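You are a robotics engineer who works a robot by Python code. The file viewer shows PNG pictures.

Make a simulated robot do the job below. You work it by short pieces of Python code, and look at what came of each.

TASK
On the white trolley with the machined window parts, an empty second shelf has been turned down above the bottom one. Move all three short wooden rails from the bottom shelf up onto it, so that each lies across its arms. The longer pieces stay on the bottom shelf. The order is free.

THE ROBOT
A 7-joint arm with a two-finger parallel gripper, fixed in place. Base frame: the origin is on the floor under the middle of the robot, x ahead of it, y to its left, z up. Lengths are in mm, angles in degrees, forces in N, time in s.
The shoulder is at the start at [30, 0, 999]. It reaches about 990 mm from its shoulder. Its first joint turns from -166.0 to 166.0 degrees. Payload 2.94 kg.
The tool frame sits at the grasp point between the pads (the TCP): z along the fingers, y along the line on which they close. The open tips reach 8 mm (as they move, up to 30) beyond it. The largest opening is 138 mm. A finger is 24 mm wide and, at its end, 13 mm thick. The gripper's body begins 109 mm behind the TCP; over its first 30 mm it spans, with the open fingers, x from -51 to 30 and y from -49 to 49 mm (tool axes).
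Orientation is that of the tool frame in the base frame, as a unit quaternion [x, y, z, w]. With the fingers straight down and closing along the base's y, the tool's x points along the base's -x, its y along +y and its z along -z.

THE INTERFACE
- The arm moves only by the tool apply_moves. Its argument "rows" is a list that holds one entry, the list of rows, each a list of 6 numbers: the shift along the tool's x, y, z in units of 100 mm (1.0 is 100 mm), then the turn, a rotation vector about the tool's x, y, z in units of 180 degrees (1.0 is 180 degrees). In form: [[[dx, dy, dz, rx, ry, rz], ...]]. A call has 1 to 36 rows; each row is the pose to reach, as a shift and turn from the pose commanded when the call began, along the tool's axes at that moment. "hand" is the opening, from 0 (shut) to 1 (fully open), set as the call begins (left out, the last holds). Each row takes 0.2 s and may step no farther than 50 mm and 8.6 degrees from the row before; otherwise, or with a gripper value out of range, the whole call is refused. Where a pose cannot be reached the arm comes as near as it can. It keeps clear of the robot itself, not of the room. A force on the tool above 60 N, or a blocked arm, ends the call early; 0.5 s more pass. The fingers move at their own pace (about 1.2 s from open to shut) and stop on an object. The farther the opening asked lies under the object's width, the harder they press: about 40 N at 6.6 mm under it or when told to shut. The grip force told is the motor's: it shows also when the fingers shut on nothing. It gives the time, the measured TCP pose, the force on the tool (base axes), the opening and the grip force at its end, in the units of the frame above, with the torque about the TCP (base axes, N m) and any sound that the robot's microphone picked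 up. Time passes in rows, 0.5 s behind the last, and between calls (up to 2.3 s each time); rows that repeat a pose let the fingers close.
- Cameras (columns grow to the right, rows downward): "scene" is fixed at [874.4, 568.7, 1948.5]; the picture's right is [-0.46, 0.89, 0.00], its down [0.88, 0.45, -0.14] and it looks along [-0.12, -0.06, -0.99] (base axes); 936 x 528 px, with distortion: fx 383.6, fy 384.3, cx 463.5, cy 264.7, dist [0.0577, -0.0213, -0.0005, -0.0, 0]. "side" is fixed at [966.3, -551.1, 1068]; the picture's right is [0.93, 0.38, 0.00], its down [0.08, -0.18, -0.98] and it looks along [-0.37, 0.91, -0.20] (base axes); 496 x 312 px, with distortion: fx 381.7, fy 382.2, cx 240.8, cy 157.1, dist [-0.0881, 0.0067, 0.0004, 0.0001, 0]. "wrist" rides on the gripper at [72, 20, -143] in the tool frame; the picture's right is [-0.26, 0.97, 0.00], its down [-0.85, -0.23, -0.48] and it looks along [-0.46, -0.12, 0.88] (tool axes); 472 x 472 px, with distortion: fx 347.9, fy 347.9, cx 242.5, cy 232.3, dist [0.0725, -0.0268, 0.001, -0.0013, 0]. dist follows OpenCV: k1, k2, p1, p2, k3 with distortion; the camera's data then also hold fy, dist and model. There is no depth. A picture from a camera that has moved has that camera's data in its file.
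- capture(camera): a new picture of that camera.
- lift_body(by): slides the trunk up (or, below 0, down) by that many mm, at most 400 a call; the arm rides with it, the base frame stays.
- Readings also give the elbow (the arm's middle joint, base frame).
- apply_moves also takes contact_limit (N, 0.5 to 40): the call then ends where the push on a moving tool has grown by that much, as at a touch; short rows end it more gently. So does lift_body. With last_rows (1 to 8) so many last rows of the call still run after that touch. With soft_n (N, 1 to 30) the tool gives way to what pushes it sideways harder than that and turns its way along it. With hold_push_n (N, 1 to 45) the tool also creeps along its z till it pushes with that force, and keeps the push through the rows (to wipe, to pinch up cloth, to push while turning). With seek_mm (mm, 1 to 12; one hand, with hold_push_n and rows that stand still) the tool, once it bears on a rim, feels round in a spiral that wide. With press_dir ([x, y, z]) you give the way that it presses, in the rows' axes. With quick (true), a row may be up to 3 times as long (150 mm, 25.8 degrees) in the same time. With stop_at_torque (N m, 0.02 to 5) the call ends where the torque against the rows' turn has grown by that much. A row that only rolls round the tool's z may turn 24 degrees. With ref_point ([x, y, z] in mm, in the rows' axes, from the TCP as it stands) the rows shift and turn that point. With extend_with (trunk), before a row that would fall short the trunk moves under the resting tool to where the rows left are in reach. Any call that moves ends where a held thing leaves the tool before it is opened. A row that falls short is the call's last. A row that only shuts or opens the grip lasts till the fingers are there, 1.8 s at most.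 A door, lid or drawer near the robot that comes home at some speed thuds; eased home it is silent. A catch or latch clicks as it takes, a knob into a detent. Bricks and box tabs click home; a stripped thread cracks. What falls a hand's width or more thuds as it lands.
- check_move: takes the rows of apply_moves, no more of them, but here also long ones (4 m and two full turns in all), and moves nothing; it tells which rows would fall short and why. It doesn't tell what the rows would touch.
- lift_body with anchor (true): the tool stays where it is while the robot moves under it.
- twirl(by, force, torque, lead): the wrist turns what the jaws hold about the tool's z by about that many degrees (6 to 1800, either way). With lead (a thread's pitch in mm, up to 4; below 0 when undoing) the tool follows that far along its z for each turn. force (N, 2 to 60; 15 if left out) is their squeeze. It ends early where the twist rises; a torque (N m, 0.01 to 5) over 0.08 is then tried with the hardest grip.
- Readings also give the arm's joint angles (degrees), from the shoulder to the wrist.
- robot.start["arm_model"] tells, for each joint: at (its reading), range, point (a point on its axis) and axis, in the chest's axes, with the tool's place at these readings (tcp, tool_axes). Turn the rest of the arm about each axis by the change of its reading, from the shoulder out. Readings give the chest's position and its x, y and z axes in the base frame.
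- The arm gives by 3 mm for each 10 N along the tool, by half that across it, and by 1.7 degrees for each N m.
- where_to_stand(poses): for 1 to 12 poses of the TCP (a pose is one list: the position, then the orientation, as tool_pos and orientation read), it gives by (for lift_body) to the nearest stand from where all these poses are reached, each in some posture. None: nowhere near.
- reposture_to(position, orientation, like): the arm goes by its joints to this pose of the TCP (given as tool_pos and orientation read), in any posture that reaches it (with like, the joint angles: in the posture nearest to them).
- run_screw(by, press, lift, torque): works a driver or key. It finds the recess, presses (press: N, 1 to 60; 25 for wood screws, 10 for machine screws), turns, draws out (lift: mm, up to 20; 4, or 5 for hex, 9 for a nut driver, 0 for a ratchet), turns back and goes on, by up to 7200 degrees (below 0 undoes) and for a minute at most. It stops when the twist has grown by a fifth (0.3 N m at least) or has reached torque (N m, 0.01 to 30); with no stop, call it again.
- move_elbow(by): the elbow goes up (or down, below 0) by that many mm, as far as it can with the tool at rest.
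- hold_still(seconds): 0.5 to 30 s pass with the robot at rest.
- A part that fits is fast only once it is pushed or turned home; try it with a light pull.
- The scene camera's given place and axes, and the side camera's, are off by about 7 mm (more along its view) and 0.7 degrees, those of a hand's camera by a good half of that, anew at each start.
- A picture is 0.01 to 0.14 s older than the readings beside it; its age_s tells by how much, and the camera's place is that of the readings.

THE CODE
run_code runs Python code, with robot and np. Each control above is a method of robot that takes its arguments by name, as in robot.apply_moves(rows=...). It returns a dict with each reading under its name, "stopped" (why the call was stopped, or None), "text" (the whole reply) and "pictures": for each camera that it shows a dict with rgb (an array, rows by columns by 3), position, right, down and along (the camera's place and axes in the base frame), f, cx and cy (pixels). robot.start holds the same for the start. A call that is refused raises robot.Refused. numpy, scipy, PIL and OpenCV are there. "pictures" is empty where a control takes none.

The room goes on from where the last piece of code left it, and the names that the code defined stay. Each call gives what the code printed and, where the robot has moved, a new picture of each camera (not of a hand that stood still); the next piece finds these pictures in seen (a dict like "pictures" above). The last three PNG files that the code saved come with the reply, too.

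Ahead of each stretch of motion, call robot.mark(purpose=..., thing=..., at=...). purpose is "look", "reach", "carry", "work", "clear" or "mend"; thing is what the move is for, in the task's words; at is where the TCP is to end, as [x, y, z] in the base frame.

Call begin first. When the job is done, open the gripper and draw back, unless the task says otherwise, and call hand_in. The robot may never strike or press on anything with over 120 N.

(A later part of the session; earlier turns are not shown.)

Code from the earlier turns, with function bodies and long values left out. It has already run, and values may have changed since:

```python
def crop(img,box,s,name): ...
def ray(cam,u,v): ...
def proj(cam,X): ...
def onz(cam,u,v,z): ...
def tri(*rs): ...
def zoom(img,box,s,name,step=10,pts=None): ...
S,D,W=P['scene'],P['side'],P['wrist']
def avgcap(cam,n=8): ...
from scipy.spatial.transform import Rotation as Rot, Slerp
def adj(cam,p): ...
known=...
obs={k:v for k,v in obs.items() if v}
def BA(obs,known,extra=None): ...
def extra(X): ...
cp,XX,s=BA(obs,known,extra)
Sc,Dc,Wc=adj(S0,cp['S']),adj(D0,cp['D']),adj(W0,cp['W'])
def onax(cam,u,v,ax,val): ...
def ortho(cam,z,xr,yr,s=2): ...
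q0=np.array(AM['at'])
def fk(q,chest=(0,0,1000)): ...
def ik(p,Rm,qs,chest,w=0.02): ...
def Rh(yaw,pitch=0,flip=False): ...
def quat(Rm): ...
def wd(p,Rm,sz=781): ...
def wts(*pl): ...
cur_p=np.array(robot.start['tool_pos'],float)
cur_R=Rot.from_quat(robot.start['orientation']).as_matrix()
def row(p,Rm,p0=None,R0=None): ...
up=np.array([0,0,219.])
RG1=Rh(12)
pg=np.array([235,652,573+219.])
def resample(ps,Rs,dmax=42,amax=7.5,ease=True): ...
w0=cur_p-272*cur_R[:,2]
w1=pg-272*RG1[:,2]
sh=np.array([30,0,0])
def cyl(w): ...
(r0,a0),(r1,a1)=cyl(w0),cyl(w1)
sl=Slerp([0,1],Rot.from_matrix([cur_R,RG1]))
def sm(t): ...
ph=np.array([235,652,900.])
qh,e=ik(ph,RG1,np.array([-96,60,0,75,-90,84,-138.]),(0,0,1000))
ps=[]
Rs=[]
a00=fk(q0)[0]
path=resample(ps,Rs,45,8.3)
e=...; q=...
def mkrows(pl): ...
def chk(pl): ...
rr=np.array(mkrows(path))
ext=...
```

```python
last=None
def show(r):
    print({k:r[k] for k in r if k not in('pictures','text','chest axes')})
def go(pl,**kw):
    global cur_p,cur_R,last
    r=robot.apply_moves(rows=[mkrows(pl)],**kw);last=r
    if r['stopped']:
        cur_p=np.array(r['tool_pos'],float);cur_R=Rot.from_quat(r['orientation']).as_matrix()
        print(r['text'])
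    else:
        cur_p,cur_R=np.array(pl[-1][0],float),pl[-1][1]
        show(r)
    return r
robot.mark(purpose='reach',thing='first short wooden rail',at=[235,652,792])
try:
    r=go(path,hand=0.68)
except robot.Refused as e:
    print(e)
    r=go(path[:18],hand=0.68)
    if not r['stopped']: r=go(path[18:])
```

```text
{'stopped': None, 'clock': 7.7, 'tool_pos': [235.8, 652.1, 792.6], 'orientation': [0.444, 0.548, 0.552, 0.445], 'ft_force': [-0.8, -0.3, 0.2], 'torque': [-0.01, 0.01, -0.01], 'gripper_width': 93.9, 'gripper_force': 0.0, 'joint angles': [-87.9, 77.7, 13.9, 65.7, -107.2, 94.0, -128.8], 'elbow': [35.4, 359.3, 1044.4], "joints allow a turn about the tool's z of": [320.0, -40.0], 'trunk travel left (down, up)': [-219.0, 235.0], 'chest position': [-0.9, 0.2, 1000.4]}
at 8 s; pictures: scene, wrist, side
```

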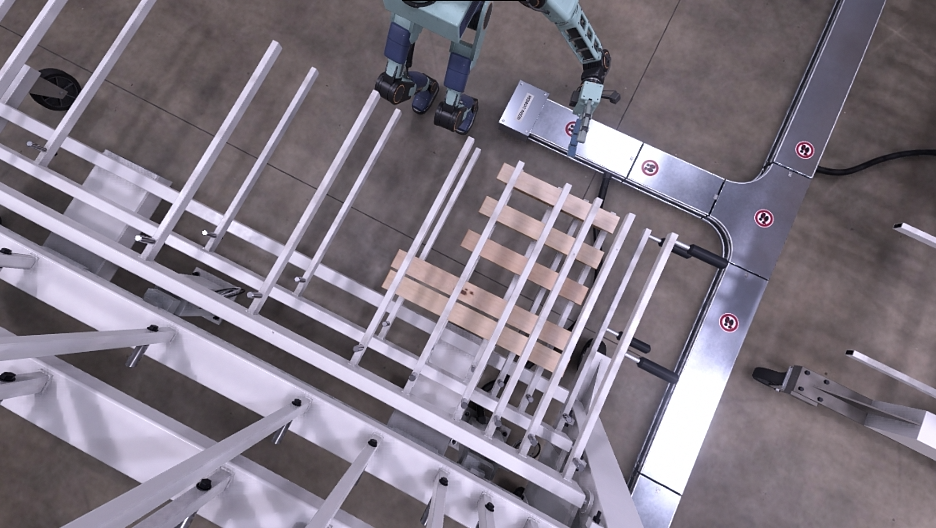

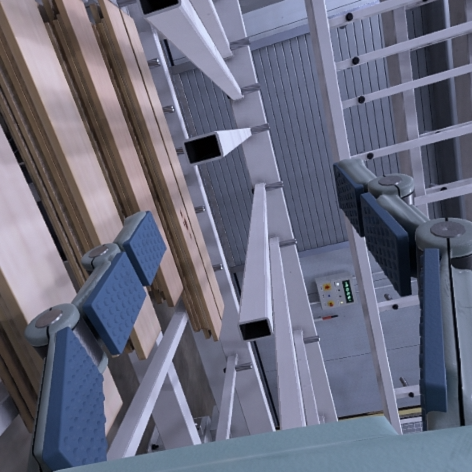

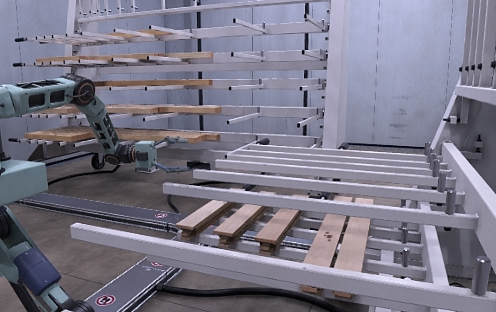

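```python
V1=dict(seen)
W1=V1['wrist']
pts=[(356.4,514,775.4),(356.4,534,775.4),(356.4,514,745.4),(356.4,534,745.4),(356.4,678,775.4),(356.4,698,775.4),(356.4,678,745.4),(356.4,698,745.4)]
pp=proj(adj(W1,cp['W']),pts);print(pp, proj(W1,pts))
zoom(W1['rgb'],(160,110,300,350),6,'a.png',10,pp)
zoom(V1['scene']['rgb'],(520,0,660,170),8,'b.png',10,proj(Sc,[cur_p,cur_p+25*cur_R[:,2]+[0,0,47],cur_p-272*cur_R[:,2]]))
zoom(V1['side']['rgb'],(50,60,210,190),9,'c.png',10,proj(Dc,[cur_p,cur_p+25*cur_R[:,2]+[0,0,47],cur_p+25*cur_R[:,2]-[0,0,47],cur_p-272*cur_R[:,2]]))
```

```text
[[271.2 344.8]
 [265.7 325.1]
 [238.4 351.4]
 [232.5 332. ]
 [220.1 162.4]
 [212.7 135.9]
 [182.9 172.4]
 [174.7 146.4]] [[270.  339.9]
 [264.6 320.3]
 [237.7 346.4]
 [231.9 327.2]
 [219.8 159.6]
 [212.4 133.4]
 [183.1 169.4]
 [175.  143.8]]
at 8 s; pictures: a.png, b.png, c.png
```

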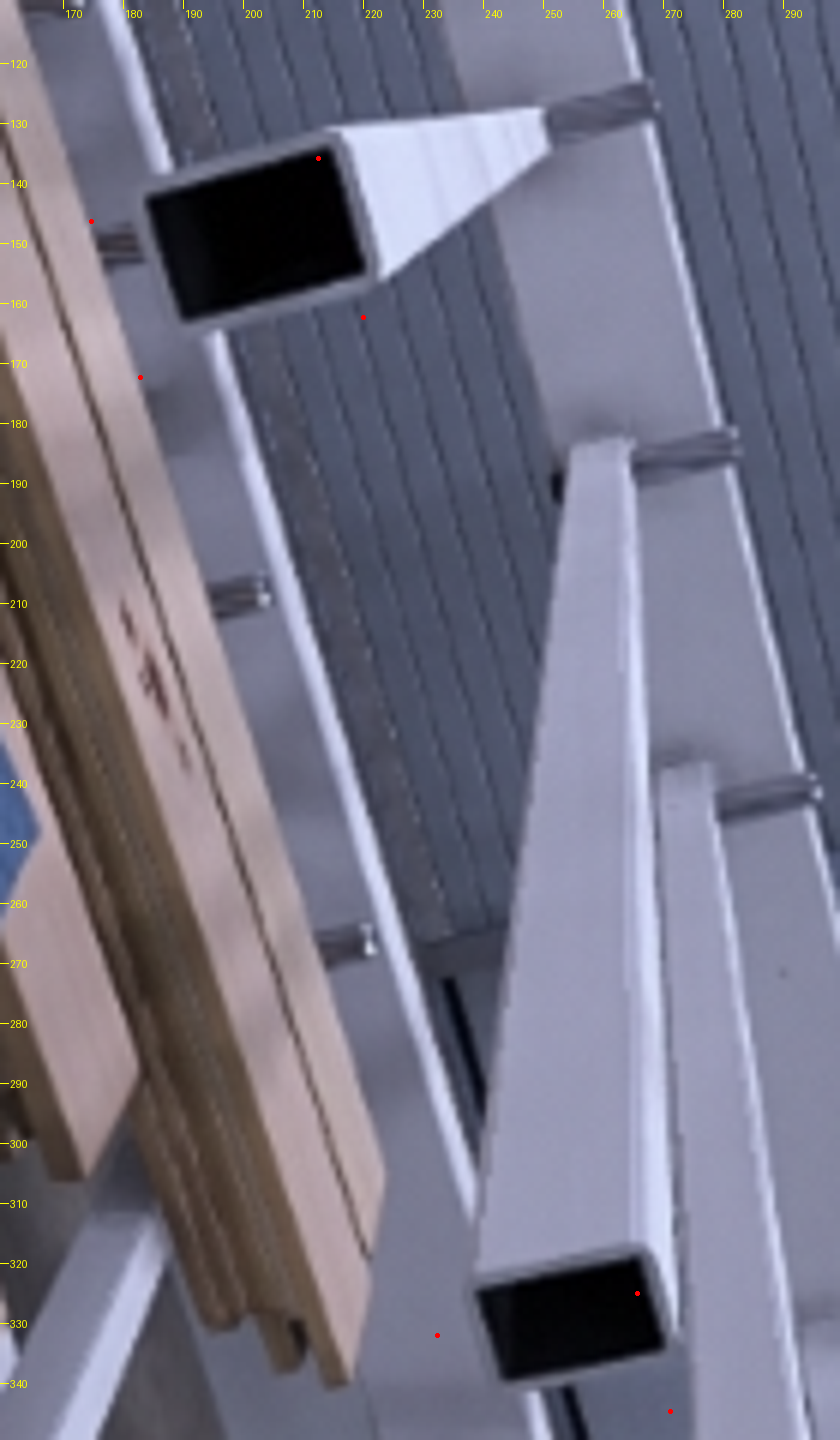

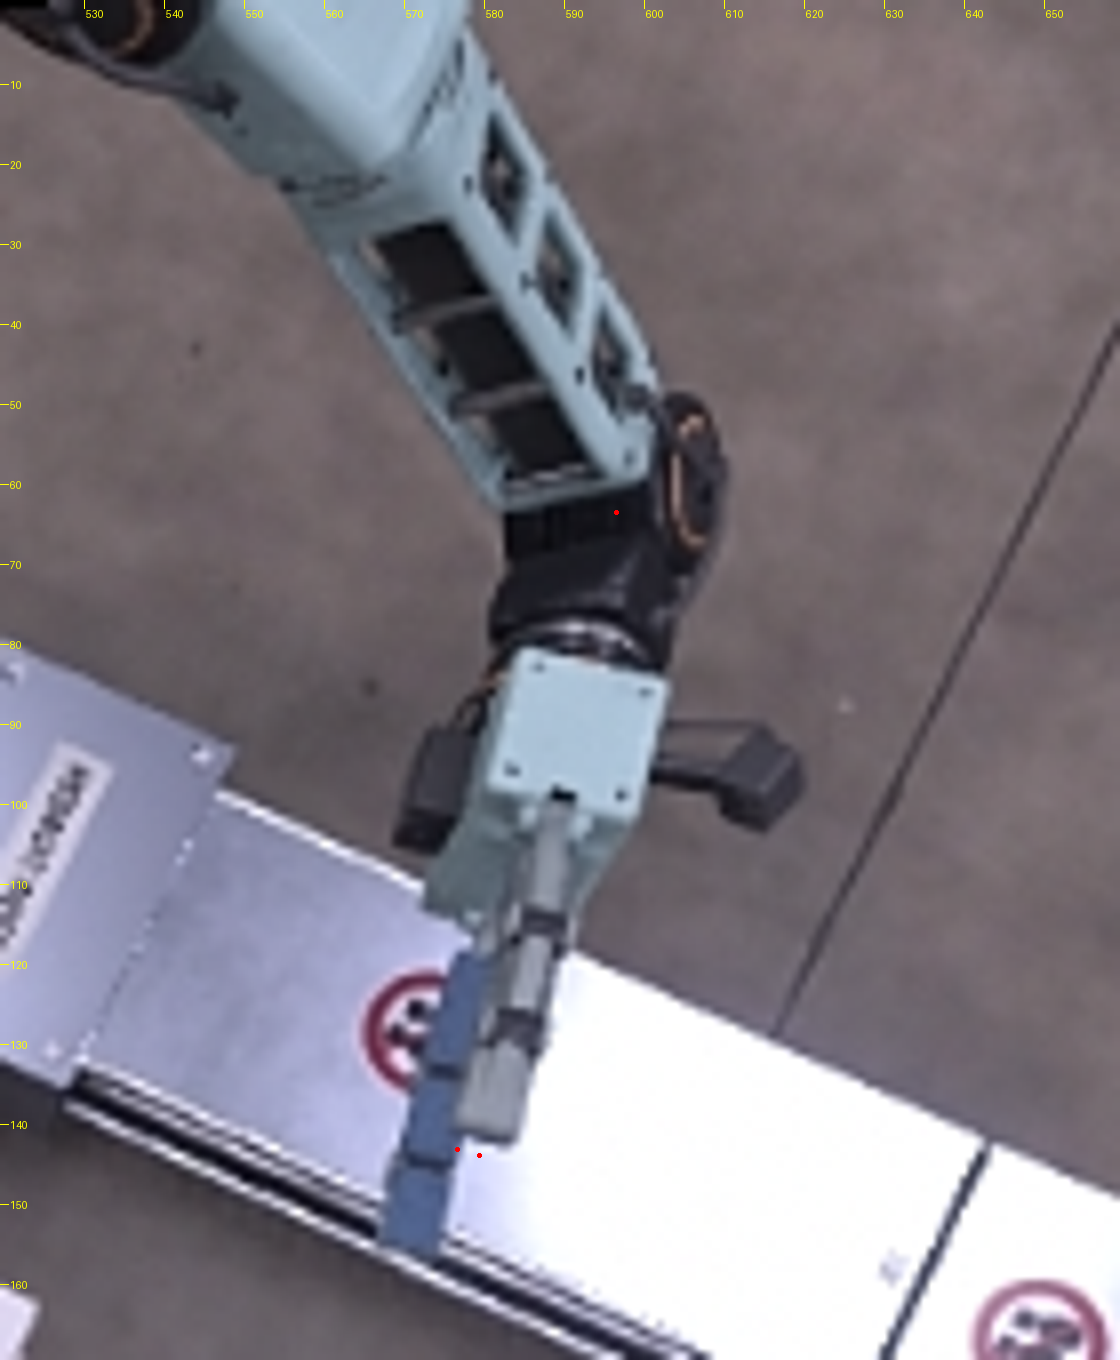

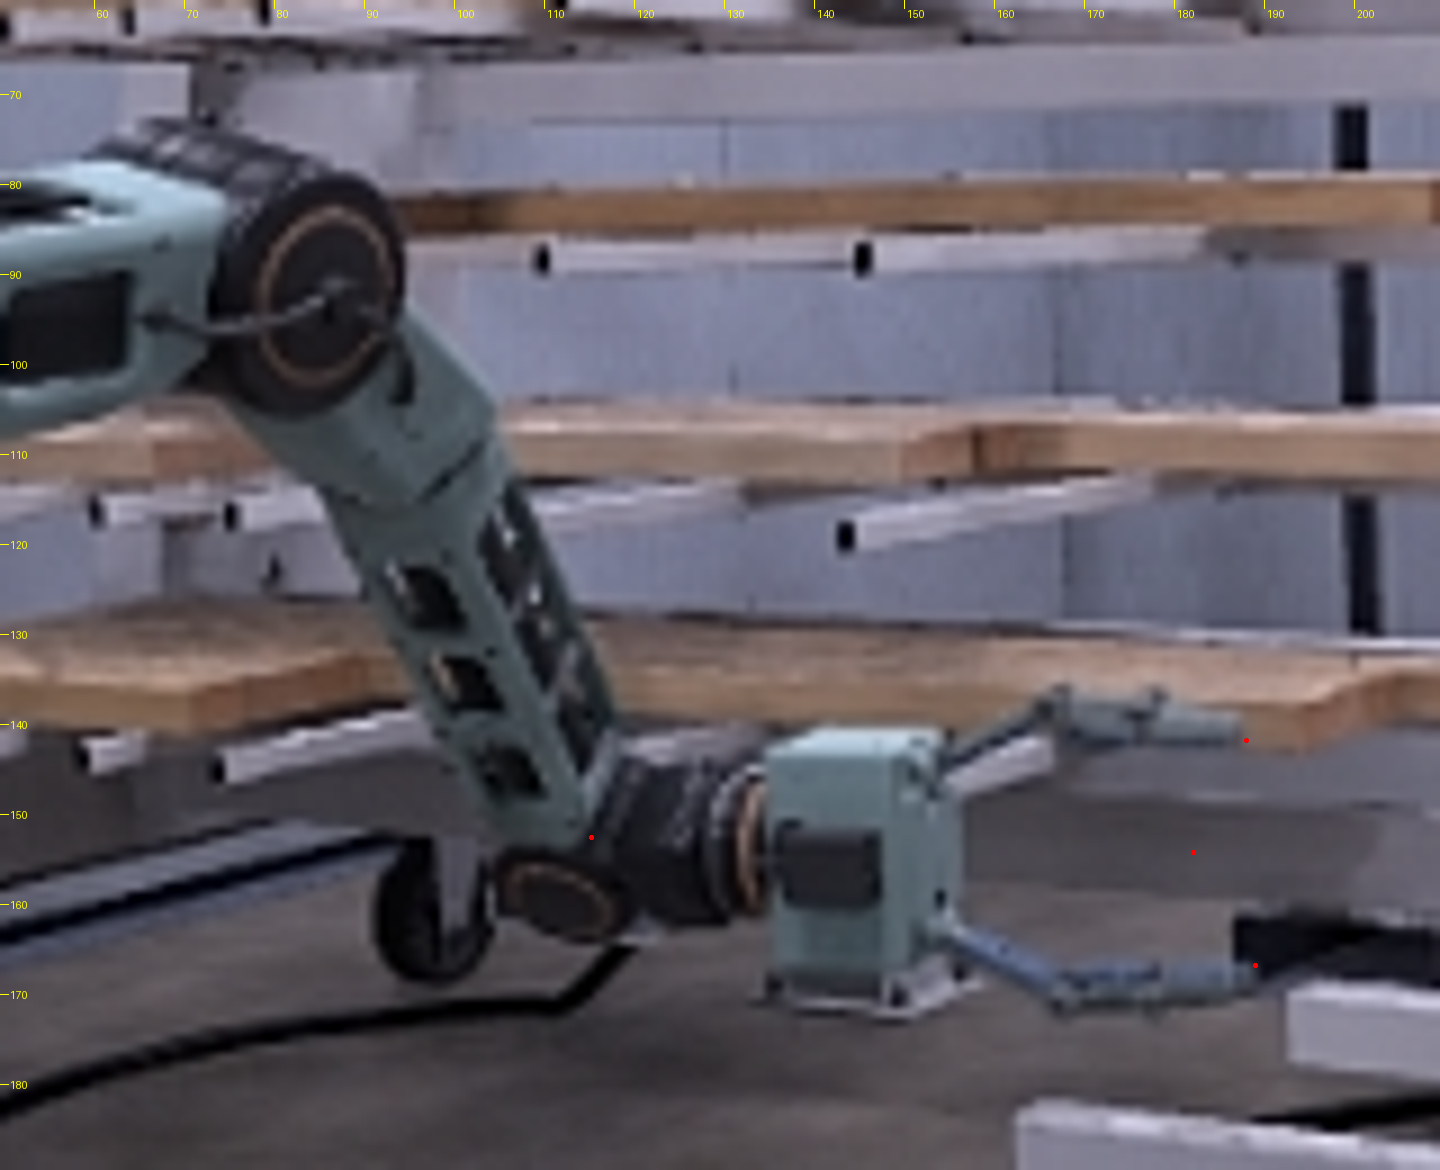

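```python
robot.mark(purpose='reach',thing='first short wooden rail',at=[235,652,574])
r=robot.lift_body(by=-218);show(r)
cur_p=cur_p+[0,0,-218]
```

```text
{'stopped': None, 'clock': 10.8, 'tool_pos': [235.8, 652.3, 574.6], 'orientation': [0.444, 0.549, 0.551, 0.444], 'ft_force': [0.1, -0.9, 0.2], 'torque': [0.02, -0.03, 0.04], 'gripper_width': 93.9, 'gripper_force': 0.0, 'joint angles': [-87.6, 77.9, 14.4, 65.7, -107.6, 94.2, -128.8], 'elbow': [36.0, 358.2, 825.0], 'trunk travel left (down, up)': [-1.0, 453.0], 'chest position': [-1.4, 0.5, 782.9]}
at 11 s; pictures: scene, wrist, side
```

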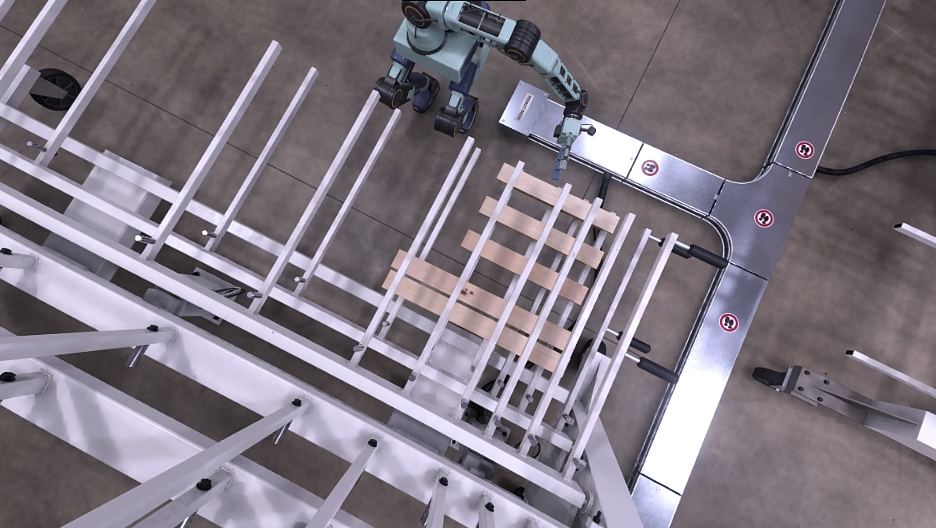

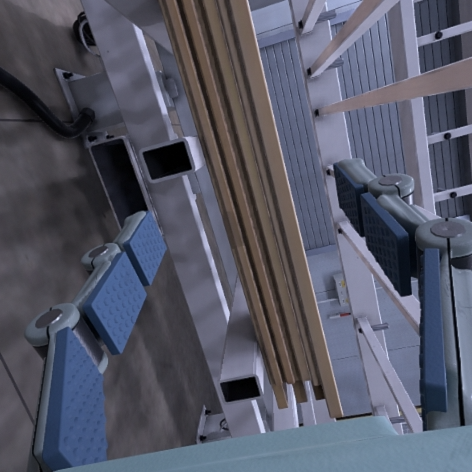

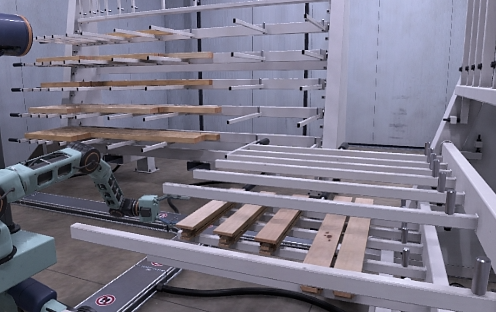

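```python
V2=dict(seen);W2=V2['wrist']
zoom(W2['rgb'],(125,120,225,200),10,'a.png',10)
zoom(W2['rgb'],(205,345,355,430),8,'b.png',10)
zoom(W2['rgb'],(100,130,400,300),5,'c.png',10)
```

```text
at 11 s; pictures: a.png, b.png, c.png
```

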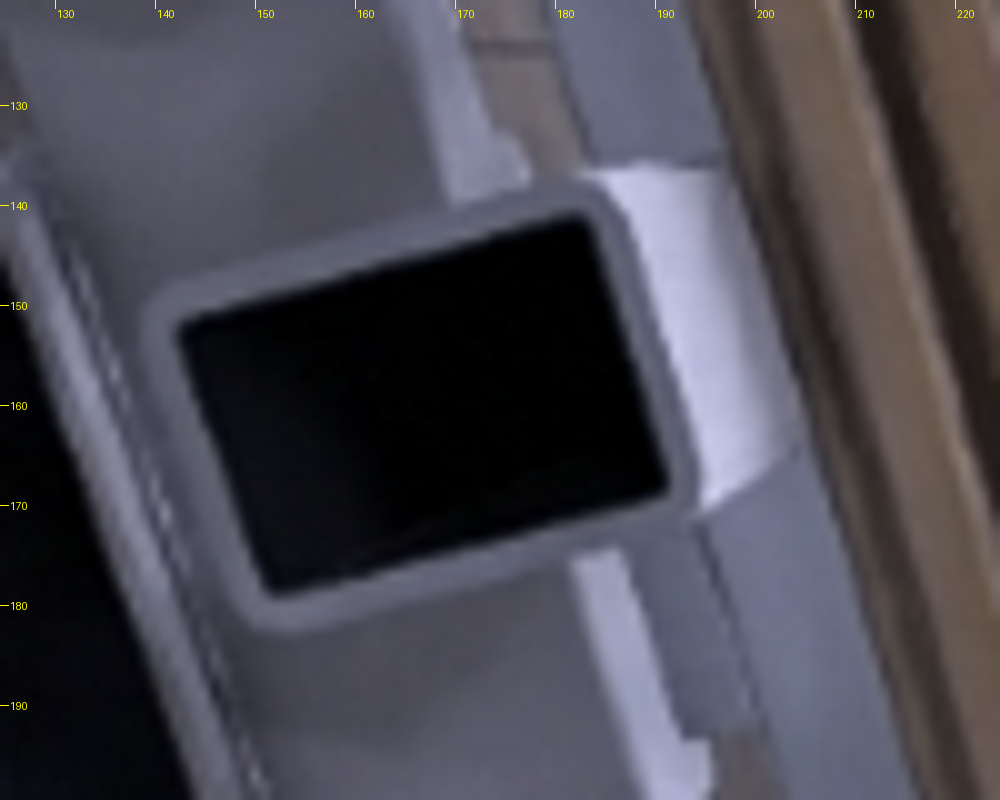

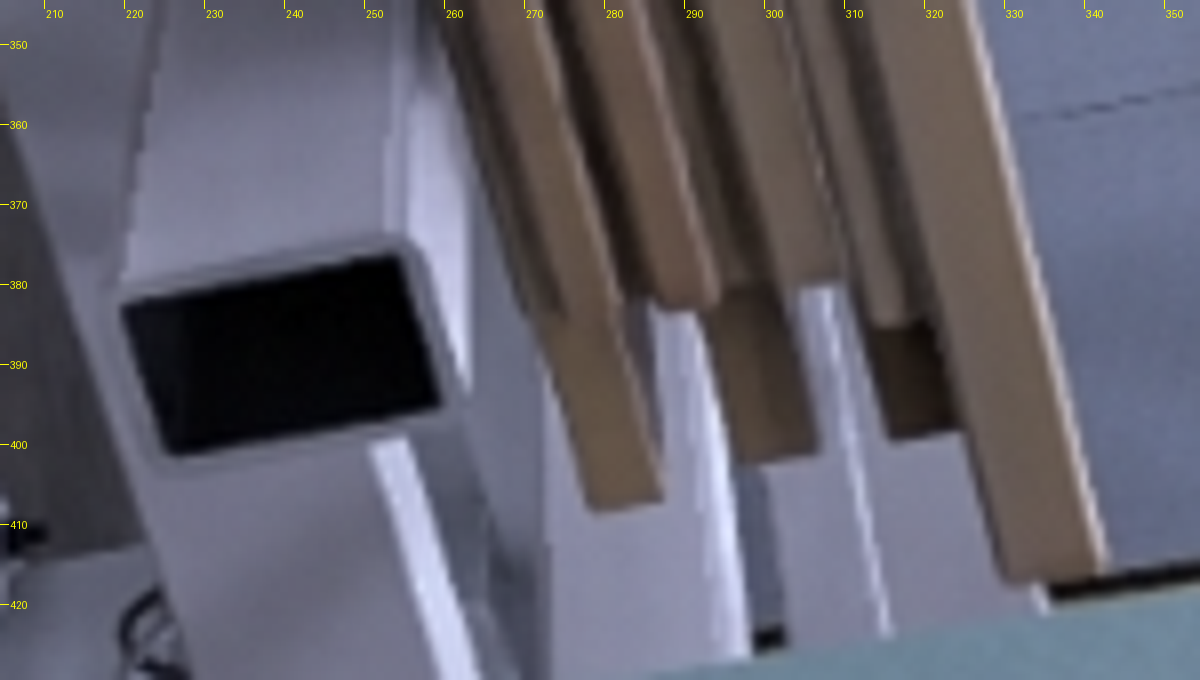

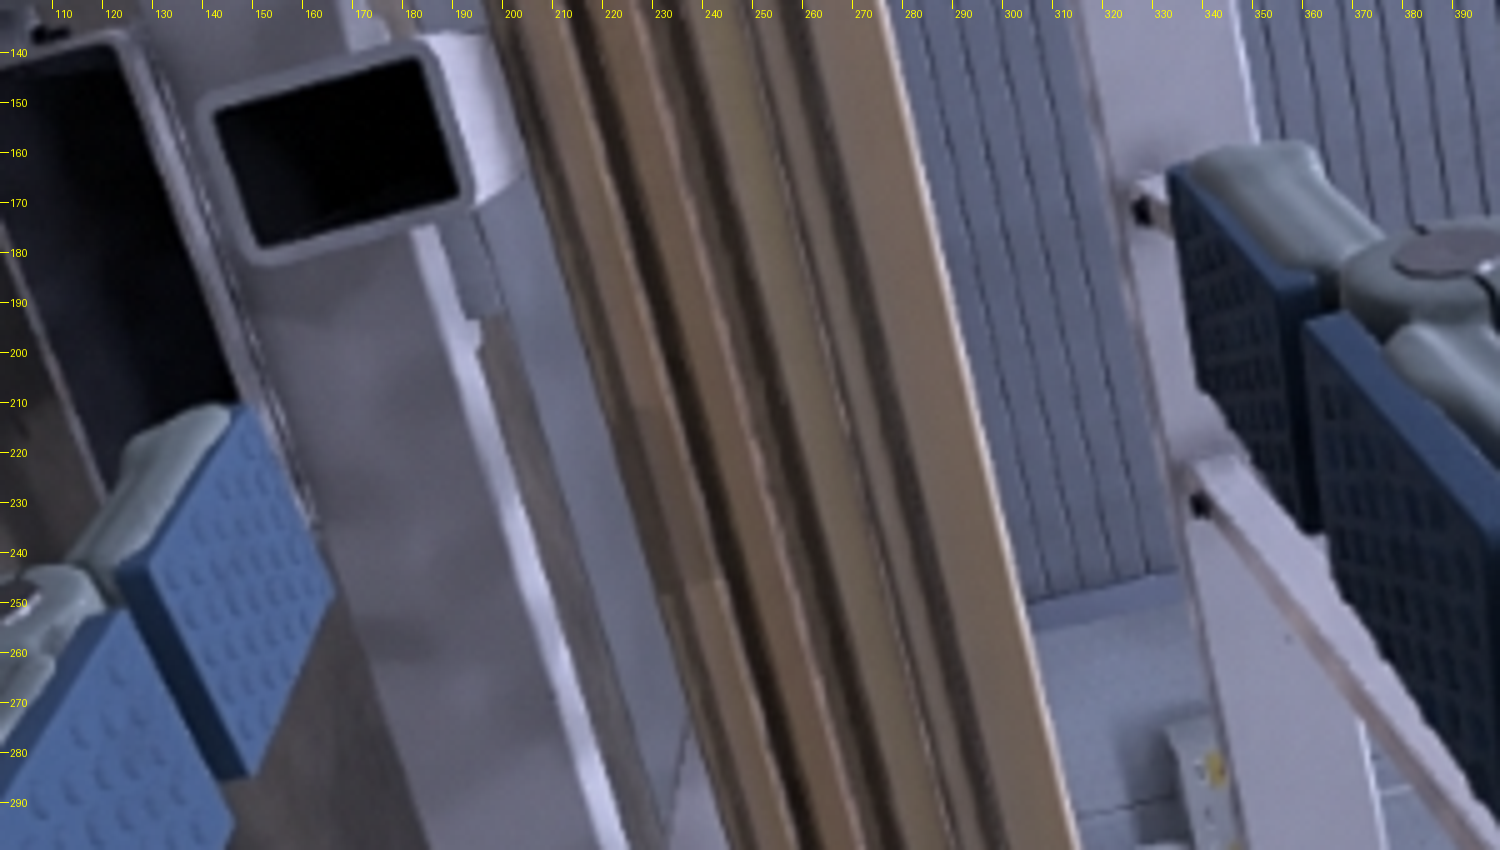

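```python
obs['A2'].append(('W',W1,(272.8,334.5)))
obs['A3'].append(('W',W1,(223.5,156.5)))
obs['r1f'].append(('W',W2,(343,415.7)))
obs['knot'].append(('W',W1,(185,223)))
obs['pA1'].append(('W',W1,(296,240.7)));obs['pA2'].append(('W',W1,(282.3,183.7)));obs['pA3'].append(('W',W1,(268.5,126)))
obs['r3f'].append(('W',W1,(173.5,306)))
obs['L2']=[('W',W2,(262.3,397)),('D',D,(177.3,231.3))]
obs['L3']=[('W',W2,(195.5,171)),('S',S,(557.7,185.8))]
p1=np.array([235.8,652.1,792.6]);R1=Rot.from_quat([0.444,0.548,0.552,0.445]).as_matrix()
kn2=[k for k in known if k[0]!='W']
for L in (20,22,24):
    kn=kn2+[('W',W1,p1+R1@[12,-47,L],(148.5,210.3)),('W',W1,p1+R1@[-12,-47,L],(166.5,248)),('W',W1,p1+R1@[12,47,L],(333,163)),('W',W1,p1+R1@[-12,47,L],(339,207)),
       ('S',V1['scene'],p1+R1@[0,-47,L],(570.3,156)),('S',V1['scene'],p1+R1@[0,47,L],(580,142.3))]
    cp,XX,s=BA(obs,kn,extra);print(L,s.cost,{k:np.round(v,2).tolist() for k,v in cp.items()})
    print({k:v.round(1).tolist() for k,v in XX.items()})
    Wa=adj(W2,cp['W'])
    print('top',[onax(Wa,*uv,0,XX['r1f'][0]-2) for uv in [(277,130),(305,250),(316,300)]])
    print('foot',[onz(Wa,*uv,XX['L3'][2]) for uv in [(197,136.5),(205,163)]])
```

```text
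20 11.085626856677669 {'S': [2.62, 0.71, 1.03, -0.7, 0.36, 0.11], 'D': [-1.91, 0.22, 3.17, -0.14, 0.0, 0.5], 'W': [-0.73, 1.11, -1.42, -0.05, -0.14, 0.16]}
{'r1f': [314.3, 460.5, 601.8], 'r1b': [378.0, 462.3, 601.4], 'r2f': [453.0, 459.3, 600.7], 'r2b': [517.7, 459.5, 601.9], 'r3f': [591.9, 456.4, 601.0], 'r3b': [657.8, 458.1, 602.5], 'r1f2': [309.6, 918.4, 601.6], 'r2f2': [448.8, 921.4, 600.7], 'r2b2': [515.8, 922.5, 602.0], 'A0': [361.4, -8.8, 775.9], 'A1': [358.8, 335.9, 777.1], 'A2': [357.4, 515.7, 776.9], 'A3': [357.8, 678.9, 776.9], 'knot': [801.2, 542.2, 601.2], 'knot2': [790.9, 568.6, 601.3], 'pA1': [1093.4, 347.3, 828.4], 'pA2': [1093.0, 526.6, 828.9], 'pA3': [1091.8, 690.2, 828.5], 'L2': [285.9, 515.2, 549.4], 'L3': [283.7, 679.1, 550.6]}
top [array([312.3, 688.7, 602.7]), array([312.3, 605.3, 602.9]), array([312.3, 565.7, 602.4])]
foot [array([320.1, 698.3, 550.6]), array([320.6, 680.3, 550.6])]
22 11.432869510843702 {'S': [2.61, 1.09, 0.52, -0.73, 0.33, 0.2], 'D': [-2.83, 0.13, 2.3, -0.14, 0.1, 0.49], 'W': [-0.84, 0.16, -0.12, -0.12, -0.1, 0.17]}
{'r1f': [315.6, 460.7, 601.8], 'r1b': [379.3, 462.4, 601.3], 'r2f': [454.3, 459.3, 600.7], 'r2b': [519.0, 459.4, 601.9], 'r3f': [593.2, 456.3, 601.1], 'r3b': [659.1, 457.8, 602.5], 'r1f2': [311.7, 918.6, 601.6], 'r2f2': [450.9, 921.4, 600.8], 'r2b2': [517.8, 922.4, 602.1], 'A0': [361.6, -8.7, 775.9], 'A1': [359.7, 336.1, 777.1], 'A2': [358.6, 515.9, 776.9], 'A3': [359.3, 679.1, 776.9], 'knot': [802.6, 541.7, 601.3], 'knot2': [792.4, 568.2, 601.4], 'pA1': [1094.5, 346.5, 828.7], 'pA2': [1094.4, 525.9, 829.2], 'pA3': [1093.4, 689.5, 828.8], 'L2': [287.3, 515.4, 549.4], 'L3': [285.4, 679.4, 550.6]}
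top [array([313.6, 689. , 602.7]), array([313.6, 605.6, 603. ]), array([313.6, 566.1, 602.4])]
foot [array([322. , 698.5, 550.6]), array([322.5, 680.6, 550.6])]
24 12.350238436674733 {'S': [2.59, 1.48, 0.01, -0.75, 0.29, 0.29], 'D': [-3.75, 0.03, 1.43, -0.15, 0.2, 0.48], 'W': [-0.96, -0.78, 1.16, -0.18, -0.07, 0.19]}
{'r1f': [316.9, 460.9, 601.8], 'r1b': [380.5, 462.6, 601.3], 'r2f': [455.6, 459.3, 600.8], 'r2b': [520.2, 459.3, 601.9], 'r3f': [594.5, 456.1, 601.1], 'r3b': [660.4, 457.5, 602.6], 'r1f2': [313.8, 918.8, 601.6], 'r2f2': [452.9, 921.4, 600.8], 'r2b2': [519.9, 922.3, 602.3], 'A0': [361.9, -8.7, 775.8], 'A1': [360.6, 336.3, 777.1], 'A2': [359.9, 516.2, 776.9], 'A3': [360.9, 679.4, 776.9], 'knot': [804.1, 541.3, 601.5], 'knot2': [793.9, 567.7, 601.6], 'pA1': [1095.6, 345.7, 829.0], 'pA2': [1095.8, 525.1, 829.6], 'pA3': [1095.0, 688.8, 829.1], 'L2': [288.7, 515.6, 549.4], 'L3': [287.1, 679.7, 550.5]}
top [array([314.9, 689.2, 602.7]), array([314.9, 606. , 603. ]), array([314.9, 566.4, 602.4])]
foot [array([323.8, 698.8, 550.5]), array([324.3, 680.8, 550.5])]
at 11 s; pictures: none, as the robot has not moved
```

```python
def line(p,Rm=None,dmax=30):
    Rm=cur_R if Rm is None else Rm
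    return resample([cur_p,np.array(p,float)],[cur_R,Rm],dmax)
g1=[332,653.5,577]
robot.mark(purpose='reach',thing='first short wooden rail',at=g1)
r=go(line(g1,dmax=25))
if not r['stopped'] and np.linalg.norm(r['ft_force'])<4:
    r=go([(cur_p,cur_R)],hand=0.0)
```

```text
{'stopped': None, 'clock': 12.3, 'tool_pos': [332.9, 653.5, 578.1], 'orientation': [0.444, 0.55, 0.55, 0.444], 'ft_force': [-0.2, -0.4, -0.5], 'torque': [0.0, 0.01, 0.03], 'gripper_width': 93.9, 'gripper_force': 0.2, 'joint angles': [-80.2, 76.7, 11.1, 66.2, -111.8, 86.5, -128.4], 'elbow': [83.5, 354.9, 831.6], "joints allow a turn about the tool's z of": [320.0, -40.0], 'trunk travel left (down, up)': [-1.0, 453.0], 'chest position': [-0.6, 0.0, 780.8]}
{'stopped': None, 'clock': 14.1, 'tool_pos': [332.3, 655.3, 575.8], 'orientation': [0.445, 0.551, 0.55, 0.443], 'ft_force': [-0.8, 0.7, -0.4], 'mean force': [-0.1, -0.03, -0.31], 'torque': [-0.13, 0.08, -0.02], 'gripper_width': 51.8, 'gripper_force': 39.3, 'joint angles': [-80.2, 76.7, 11.1, 66.3, -111.8, 86.4, -128.4], 'elbow': [83.5, 354.9, 831.6], "joints allow a turn about the tool's z of": [320.0, -40.0], 'trunk travel left (down, up)': [-1.0, 453.0], 'chest position': [-0.5, 0.3, 780.8]}
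at 14 s; pictures: scene, wrist, side
```

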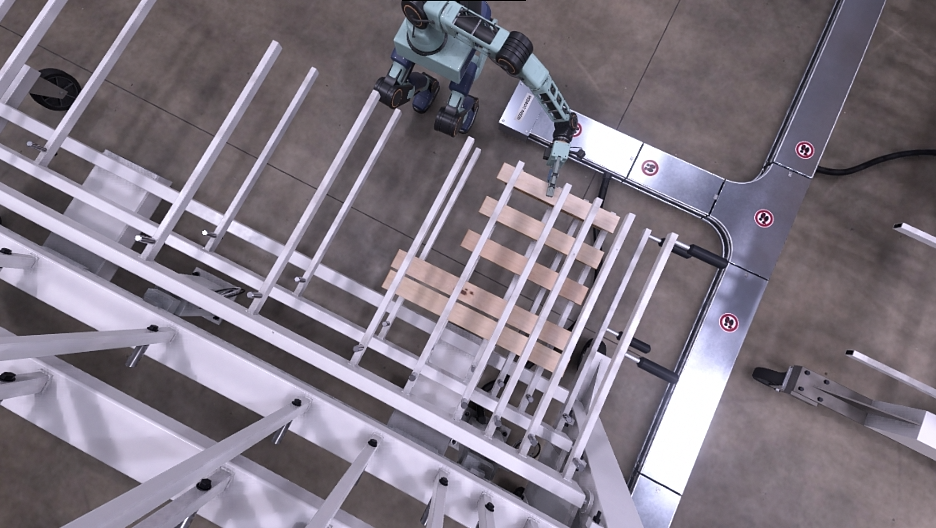

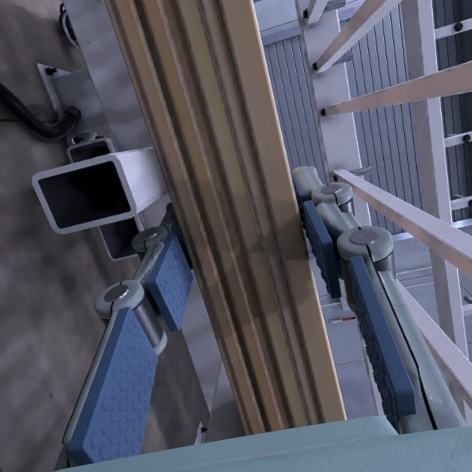

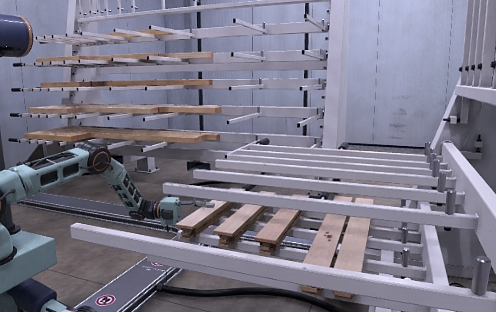

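```python
def via(wps,rad=40,dmax=32,Rend=None,Rs_=None):
    P_=[cur_p]+[np.array(w,float) for w in wps]
    RL=[cur_R]+(Rs_ if Rs_ is not None else [cur_R]*len(wps))
    sl=Slerp(np.arange(len(P_)),Rot.from_matrix(np.array(RL)))
    rads=rad if hasattr(rad,'__len__') else [rad]*len(P_)
    out=[np.r_[P_[0],0]]
    for i in range(1,len(P_)-1):
        a,b,c=np.r_[P_[i-1],i-1],np.r_[P_[i],i],np.r_[P_[i+1],i+1]
        la,lc=np.linalg.norm((a-b)[:3]),np.linalg.norm((c-b)[:3])
        A=b+(a-b)*min(rads[i-1]/la,.75 if i==1 else .5);C=b+(c-b)*min(rads[i-1]/lc,.75 if i==len(P_)-2 else .5)
        for t in np.linspace(0,1,15): out.append((1-t)**2*A+2*t*(1-t)*b+t*t*C)
    out.append(np.r_[P_[-1],len(P_)-1]);out=np.array(out)
    return resample(out[:,:3],sl(np.clip(out[:,3],0,len(P_)-1)).as_matrix(),dmax)
pl=via([[330,653,605],[275,650,625],[275,650,680]],dmax=22)
print(chk(pl+[([275,650,845],RG1),([590,645,845],RG1),([590,645,803],RG1)])['text'])
robot.mark(purpose='carry',thing='first short wooden rail',at=[595,645,803])
r=go(pl)
```

```text
every row is in reach
{'stopped': None, 'clock': 16.1, 'tool_pos': [274.9, 650.4, 680.9], 'orientation': [0.444, 0.551, 0.549, 0.445], 'ft_force': [0.3, 0.5, -5.0], 'torque': [-0.22, 0.1, -0.02], 'gripper_width': 51.8, 'gripper_force': 39.8, 'joint angles': [-83.2, 62.9, 14.2, 76.2, -107.5, 90.9, -133.3], 'elbow': [61.7, 333.7, 913.3], "joints allow a turn about the tool's z of": [320.0, -40.0], 'trunk travel left (down, up)': [-1.0, 453.0], 'chest position': [-0.5, 0.3, 780.7]}
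at 16 s; pictures: scene, wrist, side
```

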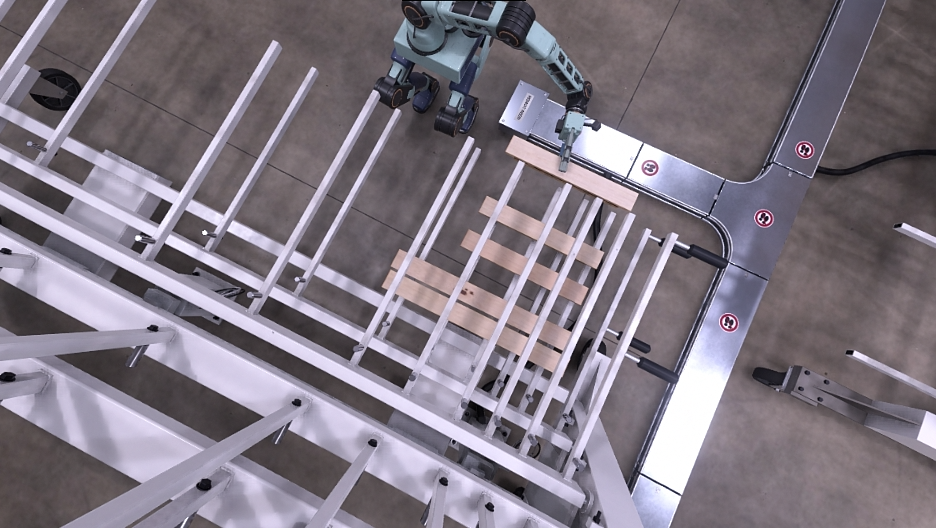

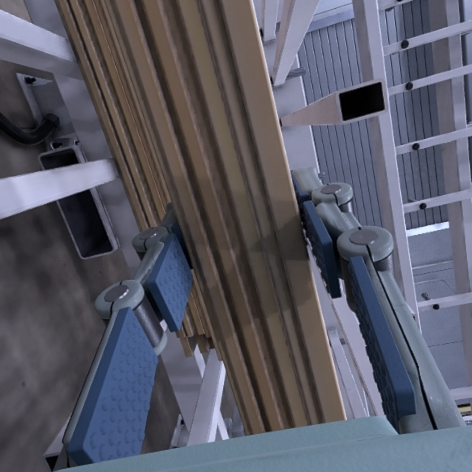

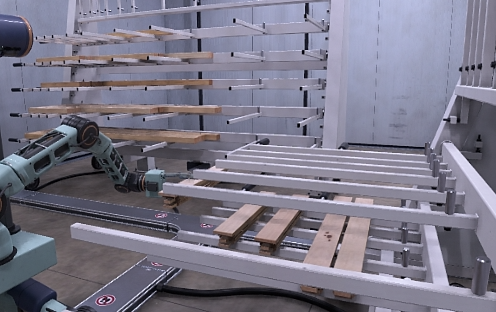

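```python
pl=via([[275,650,848],[597,650,842],[597,650,811]],rad=[55,35],dmax=32)
r=go(pl)
if not r['stopped']:
    r=go([(np.array([597,650,z]),cur_R) for z in np.arange(809,798,-2.)],contact_limit=3)
```

```text
{'stopped': None, 'clock': 20.2, 'tool_pos': [598.8, 649.9, 812.6], 'orientation': [0.447, 0.549, 0.548, 0.446], 'ft_force': [1.2, -0.2, -5.8], 'torque': [-0.22, 0.1, -0.01], 'gripper_width': 51.8, 'gripper_force': 39.3, 'joint angles': [-59.3, 61.8, 8.7, 52.2, -114.0, 58.2, -152.0], 'elbow': [196.5, 287.0, 920.6], "joints allow a turn about the tool's z of": [340.0, -20.0], 'trunk travel left (down, up)': [-1.0, 453.0], 'chest position': [-0.6, 0.8, 781.3]}
clock: 22.0
tool_pos: [599.4, 650.2, 804.4]
orientation: [0.447, 0.549, 0.548, 0.446]
ft_force: [-0.2, -0.4, -2.5]
torque: [-0.2, 0.16, 0.02]
gripper_width: 51.8
gripper_force: 40.1
joint angles: [-59.5, 62.5, 8.3, 52.2, -114.1, 58.3, -151.2]
elbow: [198.9, 290.3, 919.1]
joints allow a turn about the tool's z of: [340.0, -20.0]
trunk travel left (down, up): [-2.0, 452.0]
chest position: [-0.8, 0.7, 781.3]
chest axes: [[1.0, 0.0, -0.0003], [0.0, 1.0, -0.0003], [0.0003, 0.0003, 1.0]]
stopped in row 6: the force on the tool changed by as much as was asked; the commanded pose now lies on the row's line, as far along as the tool got
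at 22 s; pictures: scene, wrist, side
```

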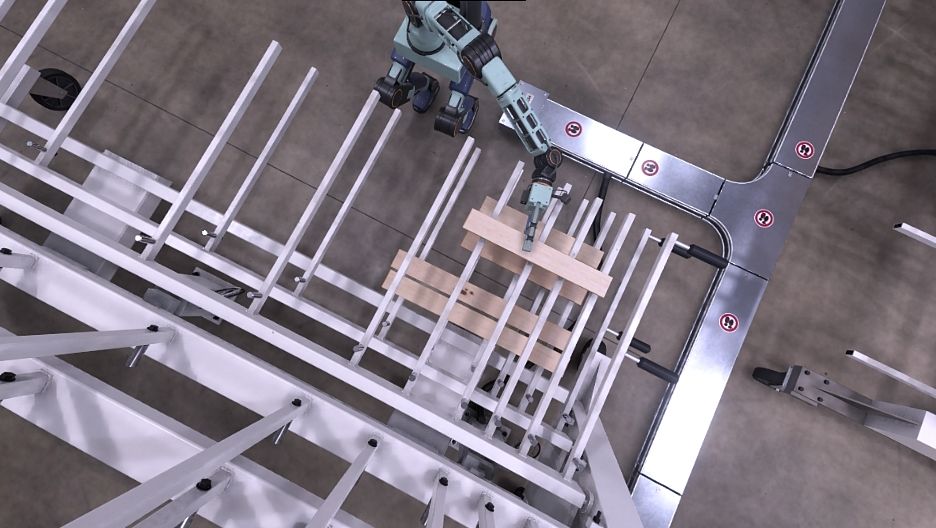

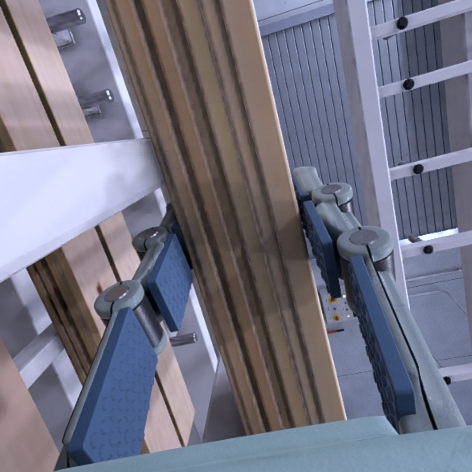

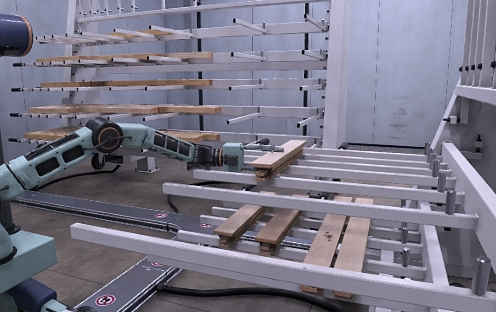

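```python
cur_p=np.array([597,650,804.4]);cur_R=RG1
g2=[470.5,653,576.5]
robot.mark(purpose='clear',thing='first short wooden rail',at=[520,645,804])
r=go([(cur_p,cur_R)],hand=0.68)
pl=via([[385,636,804],[385,648,576.5],g2],rad=[100,36],dmax=32)
print(chk(pl)['text']);print(np.array([p for p,_ in pl]))
r=go(pl[:4])
```

```text
{'stopped': None, 'clock': 23.3, 'tool_pos': [599.6, 650.0, 804.0], 'orientation': [0.447, 0.549, 0.548, 0.446], 'ft_force': [0.0, 0.9, 0.4], 'mean force': [-0.12, -0.27, -0.65], 'torque': [0.03, -0.02, -0.03], 'gripper_width': 93.7, 'gripper_force': 0.1, 'joint angles': [-59.5, 62.6, 8.3, 52.1, -114.1, 58.3, -151.2], 'elbow': [195.1, 293.0, 916.8], "joints allow a turn about the tool's z of": [340.0, -20.0], 'trunk travel left (down, up)': [-2.0, 452.0], 'chest position': [-0.9, 0.5, 781.3]}
every row is in reach
[[586.1 649.3 804.4]
 [563.5 647.8 804.3]
 [532.3 645.7 804.3]
 [501.  643.7 804.2]
 [469.7 641.6 803.5]
 [439.2 640.  797. ]
 [412.4 639.  781.2]
 [394.5 639.2 755.9]
 [386.4 640.2 725.7]
 [385.  641.8 694.5]
 [385.  643.4 663.2]
 [385.  645.1 631.9]
 [386.2 646.8 600.7]
 [405.9 649.1 578.6]
 [437.  651.  576.5]
 [459.5 652.4 576.5]
 [470.5 653.  576.5]]
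{'stopped': None, 'clock': 24.6, 'tool_pos': [503.2, 645.3, 801.5], 'orientation': [0.445, 0.551, 0.549, 0.445], 'ft_force': [-0.4, -0.9, 0.1], 'torque': [-0.02, -0.03, 0.01], 'gripper_width': 93.7, 'gripper_force': 0.0, 'joint angles': [-66.2, 54.4, 7.8, 68.9, -113.0, 67.5, -144.2], 'elbow': [151.6, 288.4, 964.1], "joints allow a turn about the tool's z of": [340.0, -30.0], 'trunk travel left (down, up)': [-2.0, 452.0], 'chest position': [-0.9, 0.5, 781.3]}
at 25 s; pictures: scene, wrist, side
```

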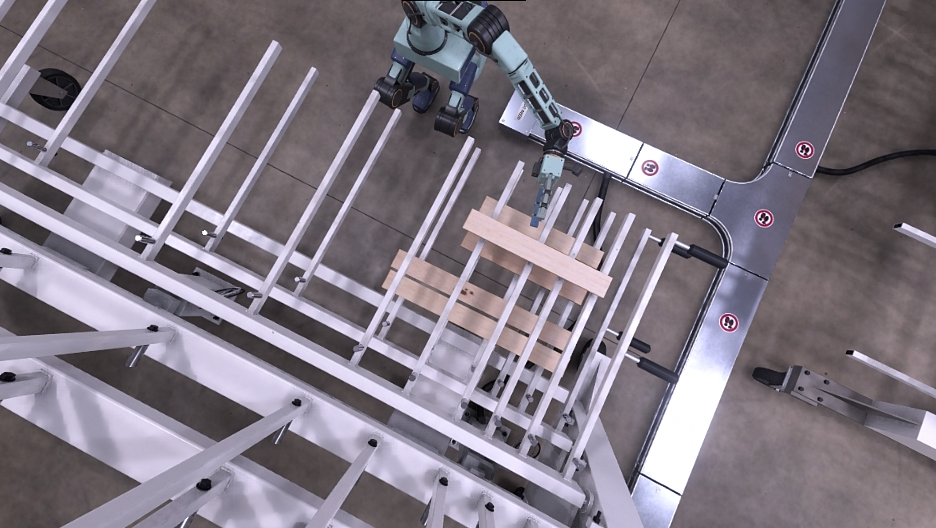

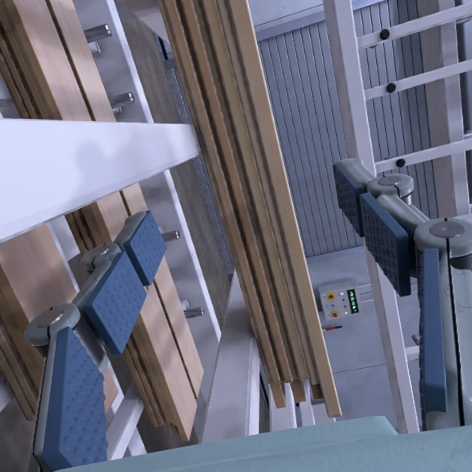

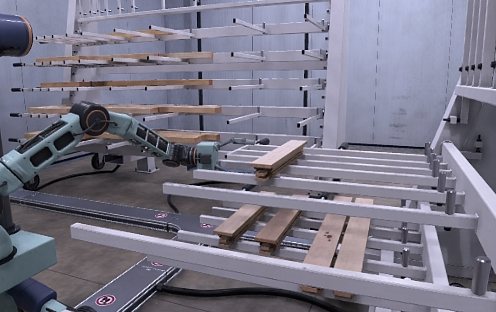

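```python
g2=[471,652,576.5]
robot.mark(purpose='reach',thing='second short wooden rail',at=g2)
pl=via([[385,637,804],[385,646,576.5],g2],rad=[87,36],dmax=32)
r=go(pl)
if not r['stopped'] and np.linalg.norm(r['ft_force'])<4:
    r=go([(cur_p,cur_R)],hand=0.0)
```

```text
{'stopped': None, 'clock': 27.8, 'tool_pos': [472.8, 652.7, 575.8], 'orientation': [0.446, 0.55, 0.549, 0.445], 'ft_force': [0.0, 0.2, 0.8], 'torque': [0.02, -0.05, -0.04], 'gripper_width': 93.7, 'gripper_force': 0.0, 'joint angles': [-70.8, 80.1, 5.4, 57.5, -116.2, 73.7, -130.1], 'elbow': [147.8, 343.4, 808.9], "joints allow a turn about the tool's z of": [320.0, -40.0], 'trunk travel left (down, up)': [-2.0, 452.0], 'chest position': [-0.9, 0.5, 781.2]}
{'stopped': None, 'clock': 29.1, 'tool_pos': [472.6, 653.6, 576.0], 'orientation': [0.445, 0.549, 0.549, 0.445], 'ft_force': [0.6, -0.2, 2.9], 'mean force': [-0.18, 0.02, 1.16], 'torque': [-0.04, -0.12, 0.02], 'gripper_width': 51.8, 'gripper_force': 39.6, 'joint angles': [-70.9, 80.1, 5.3, 57.4, -116.2, 73.7, -130.1], 'elbow': [147.8, 343.4, 808.9], "joints allow a turn about the tool's z of": [320.0, -40.0], 'trunk travel left (down, up)': [-2.0, 452.0], 'chest position': [-1.0, 0.4, 781.2]}
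at 29 s; pictures: scene, wrist, side
```

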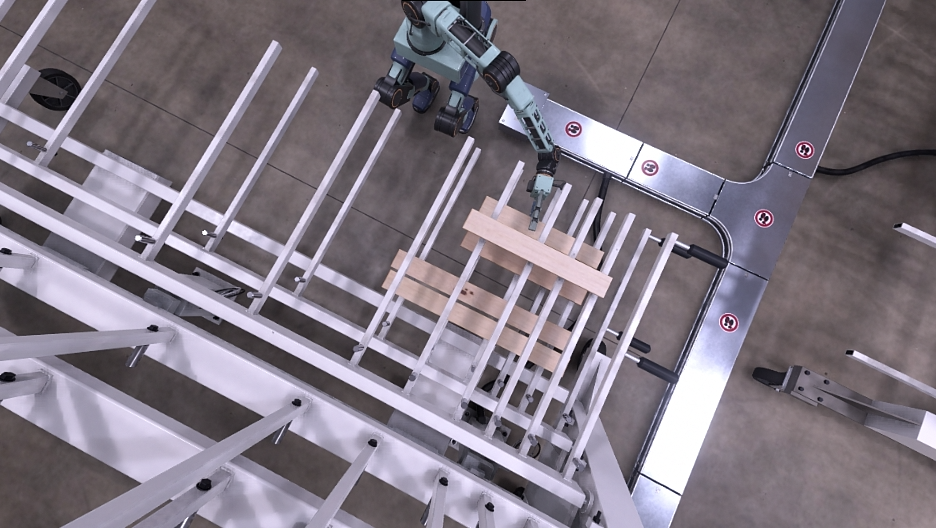

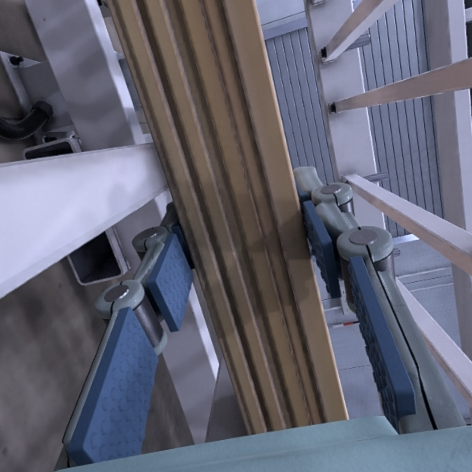

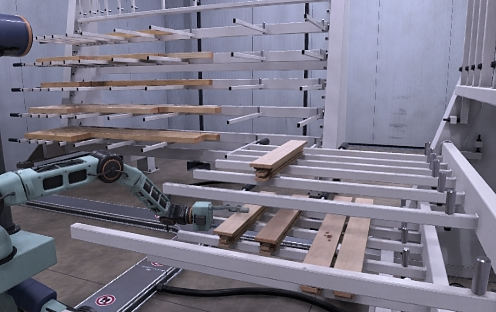

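```python
V3=dict(seen);q3=np.array(last['joint angles'])
robot.mark(purpose='carry',thing='second short wooden rail',at=[508,649,804])
pl=via([[469,651,610],[275,649,635],[275,649,848],[508,649,840],[508,649,810]],rad=[25,75,55,30],dmax=30)
print(len(pl),chk(pl)['text'])
r=go(pl)
if not r['stopped']:
    r=go([(np.array([508,649,z]),cur_R) for z in np.arange(808,796,-2.)],contact_limit=3)
```

```text
24 every row is in reach
{'stopped': None, 'clock': 34.9, 'tool_pos': [509.3, 651.1, 806.9], 'orientation': [0.445, 0.55, 0.55, 0.445], 'ft_force': [0.1, -0.7, -6.0], 'torque': [-0.23, 0.1, 0.0], 'gripper_width': 51.8, 'gripper_force': 39.4, 'joint angles': [-65.4, 55.0, 8.8, 66.8, -113.3, 67.1, -145.7], 'elbow': [155.5, 287.9, 961.4], "joints allow a turn about the tool's z of": [340.0, -20.0], 'trunk travel left (down, up)': [-2.0, 452.0], 'chest position': [-0.4, -0.2, 782.9]}
clock: 36.5
tool_pos: [509.1, 649.2, 803.0]
orientation: [0.445, 0.549, 0.549, 0.446]
ft_force: [-0.7, -0.6, -1.4]
torque: [-0.22, 0.11, 0.03]
gripper_width: 51.8
gripper_force: 39.8
joint angles: [-65.6, 55.5, 8.6, 66.8, -113.5, 67.2, -145.1]
elbow: [157.2, 290.1, 957.0]
joints allow a turn about the tool's z of: [340.0, -30.0]
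trunk travel left (down, up): [-2.0, 451.0]
chest position: [-0.5, -0.4, 782.9]
chest axes: [[1.0, 0.0, -0.0002], [0.0, 1.0, -0.0003], [0.0002, 0.0003, 1.0]]
stopped in row 6: the force on the tool changed by as much as was asked; the commanded pose now lies on the row's line, as far along as the tool got
at 37 s; pictures: scene, wrist, side
```

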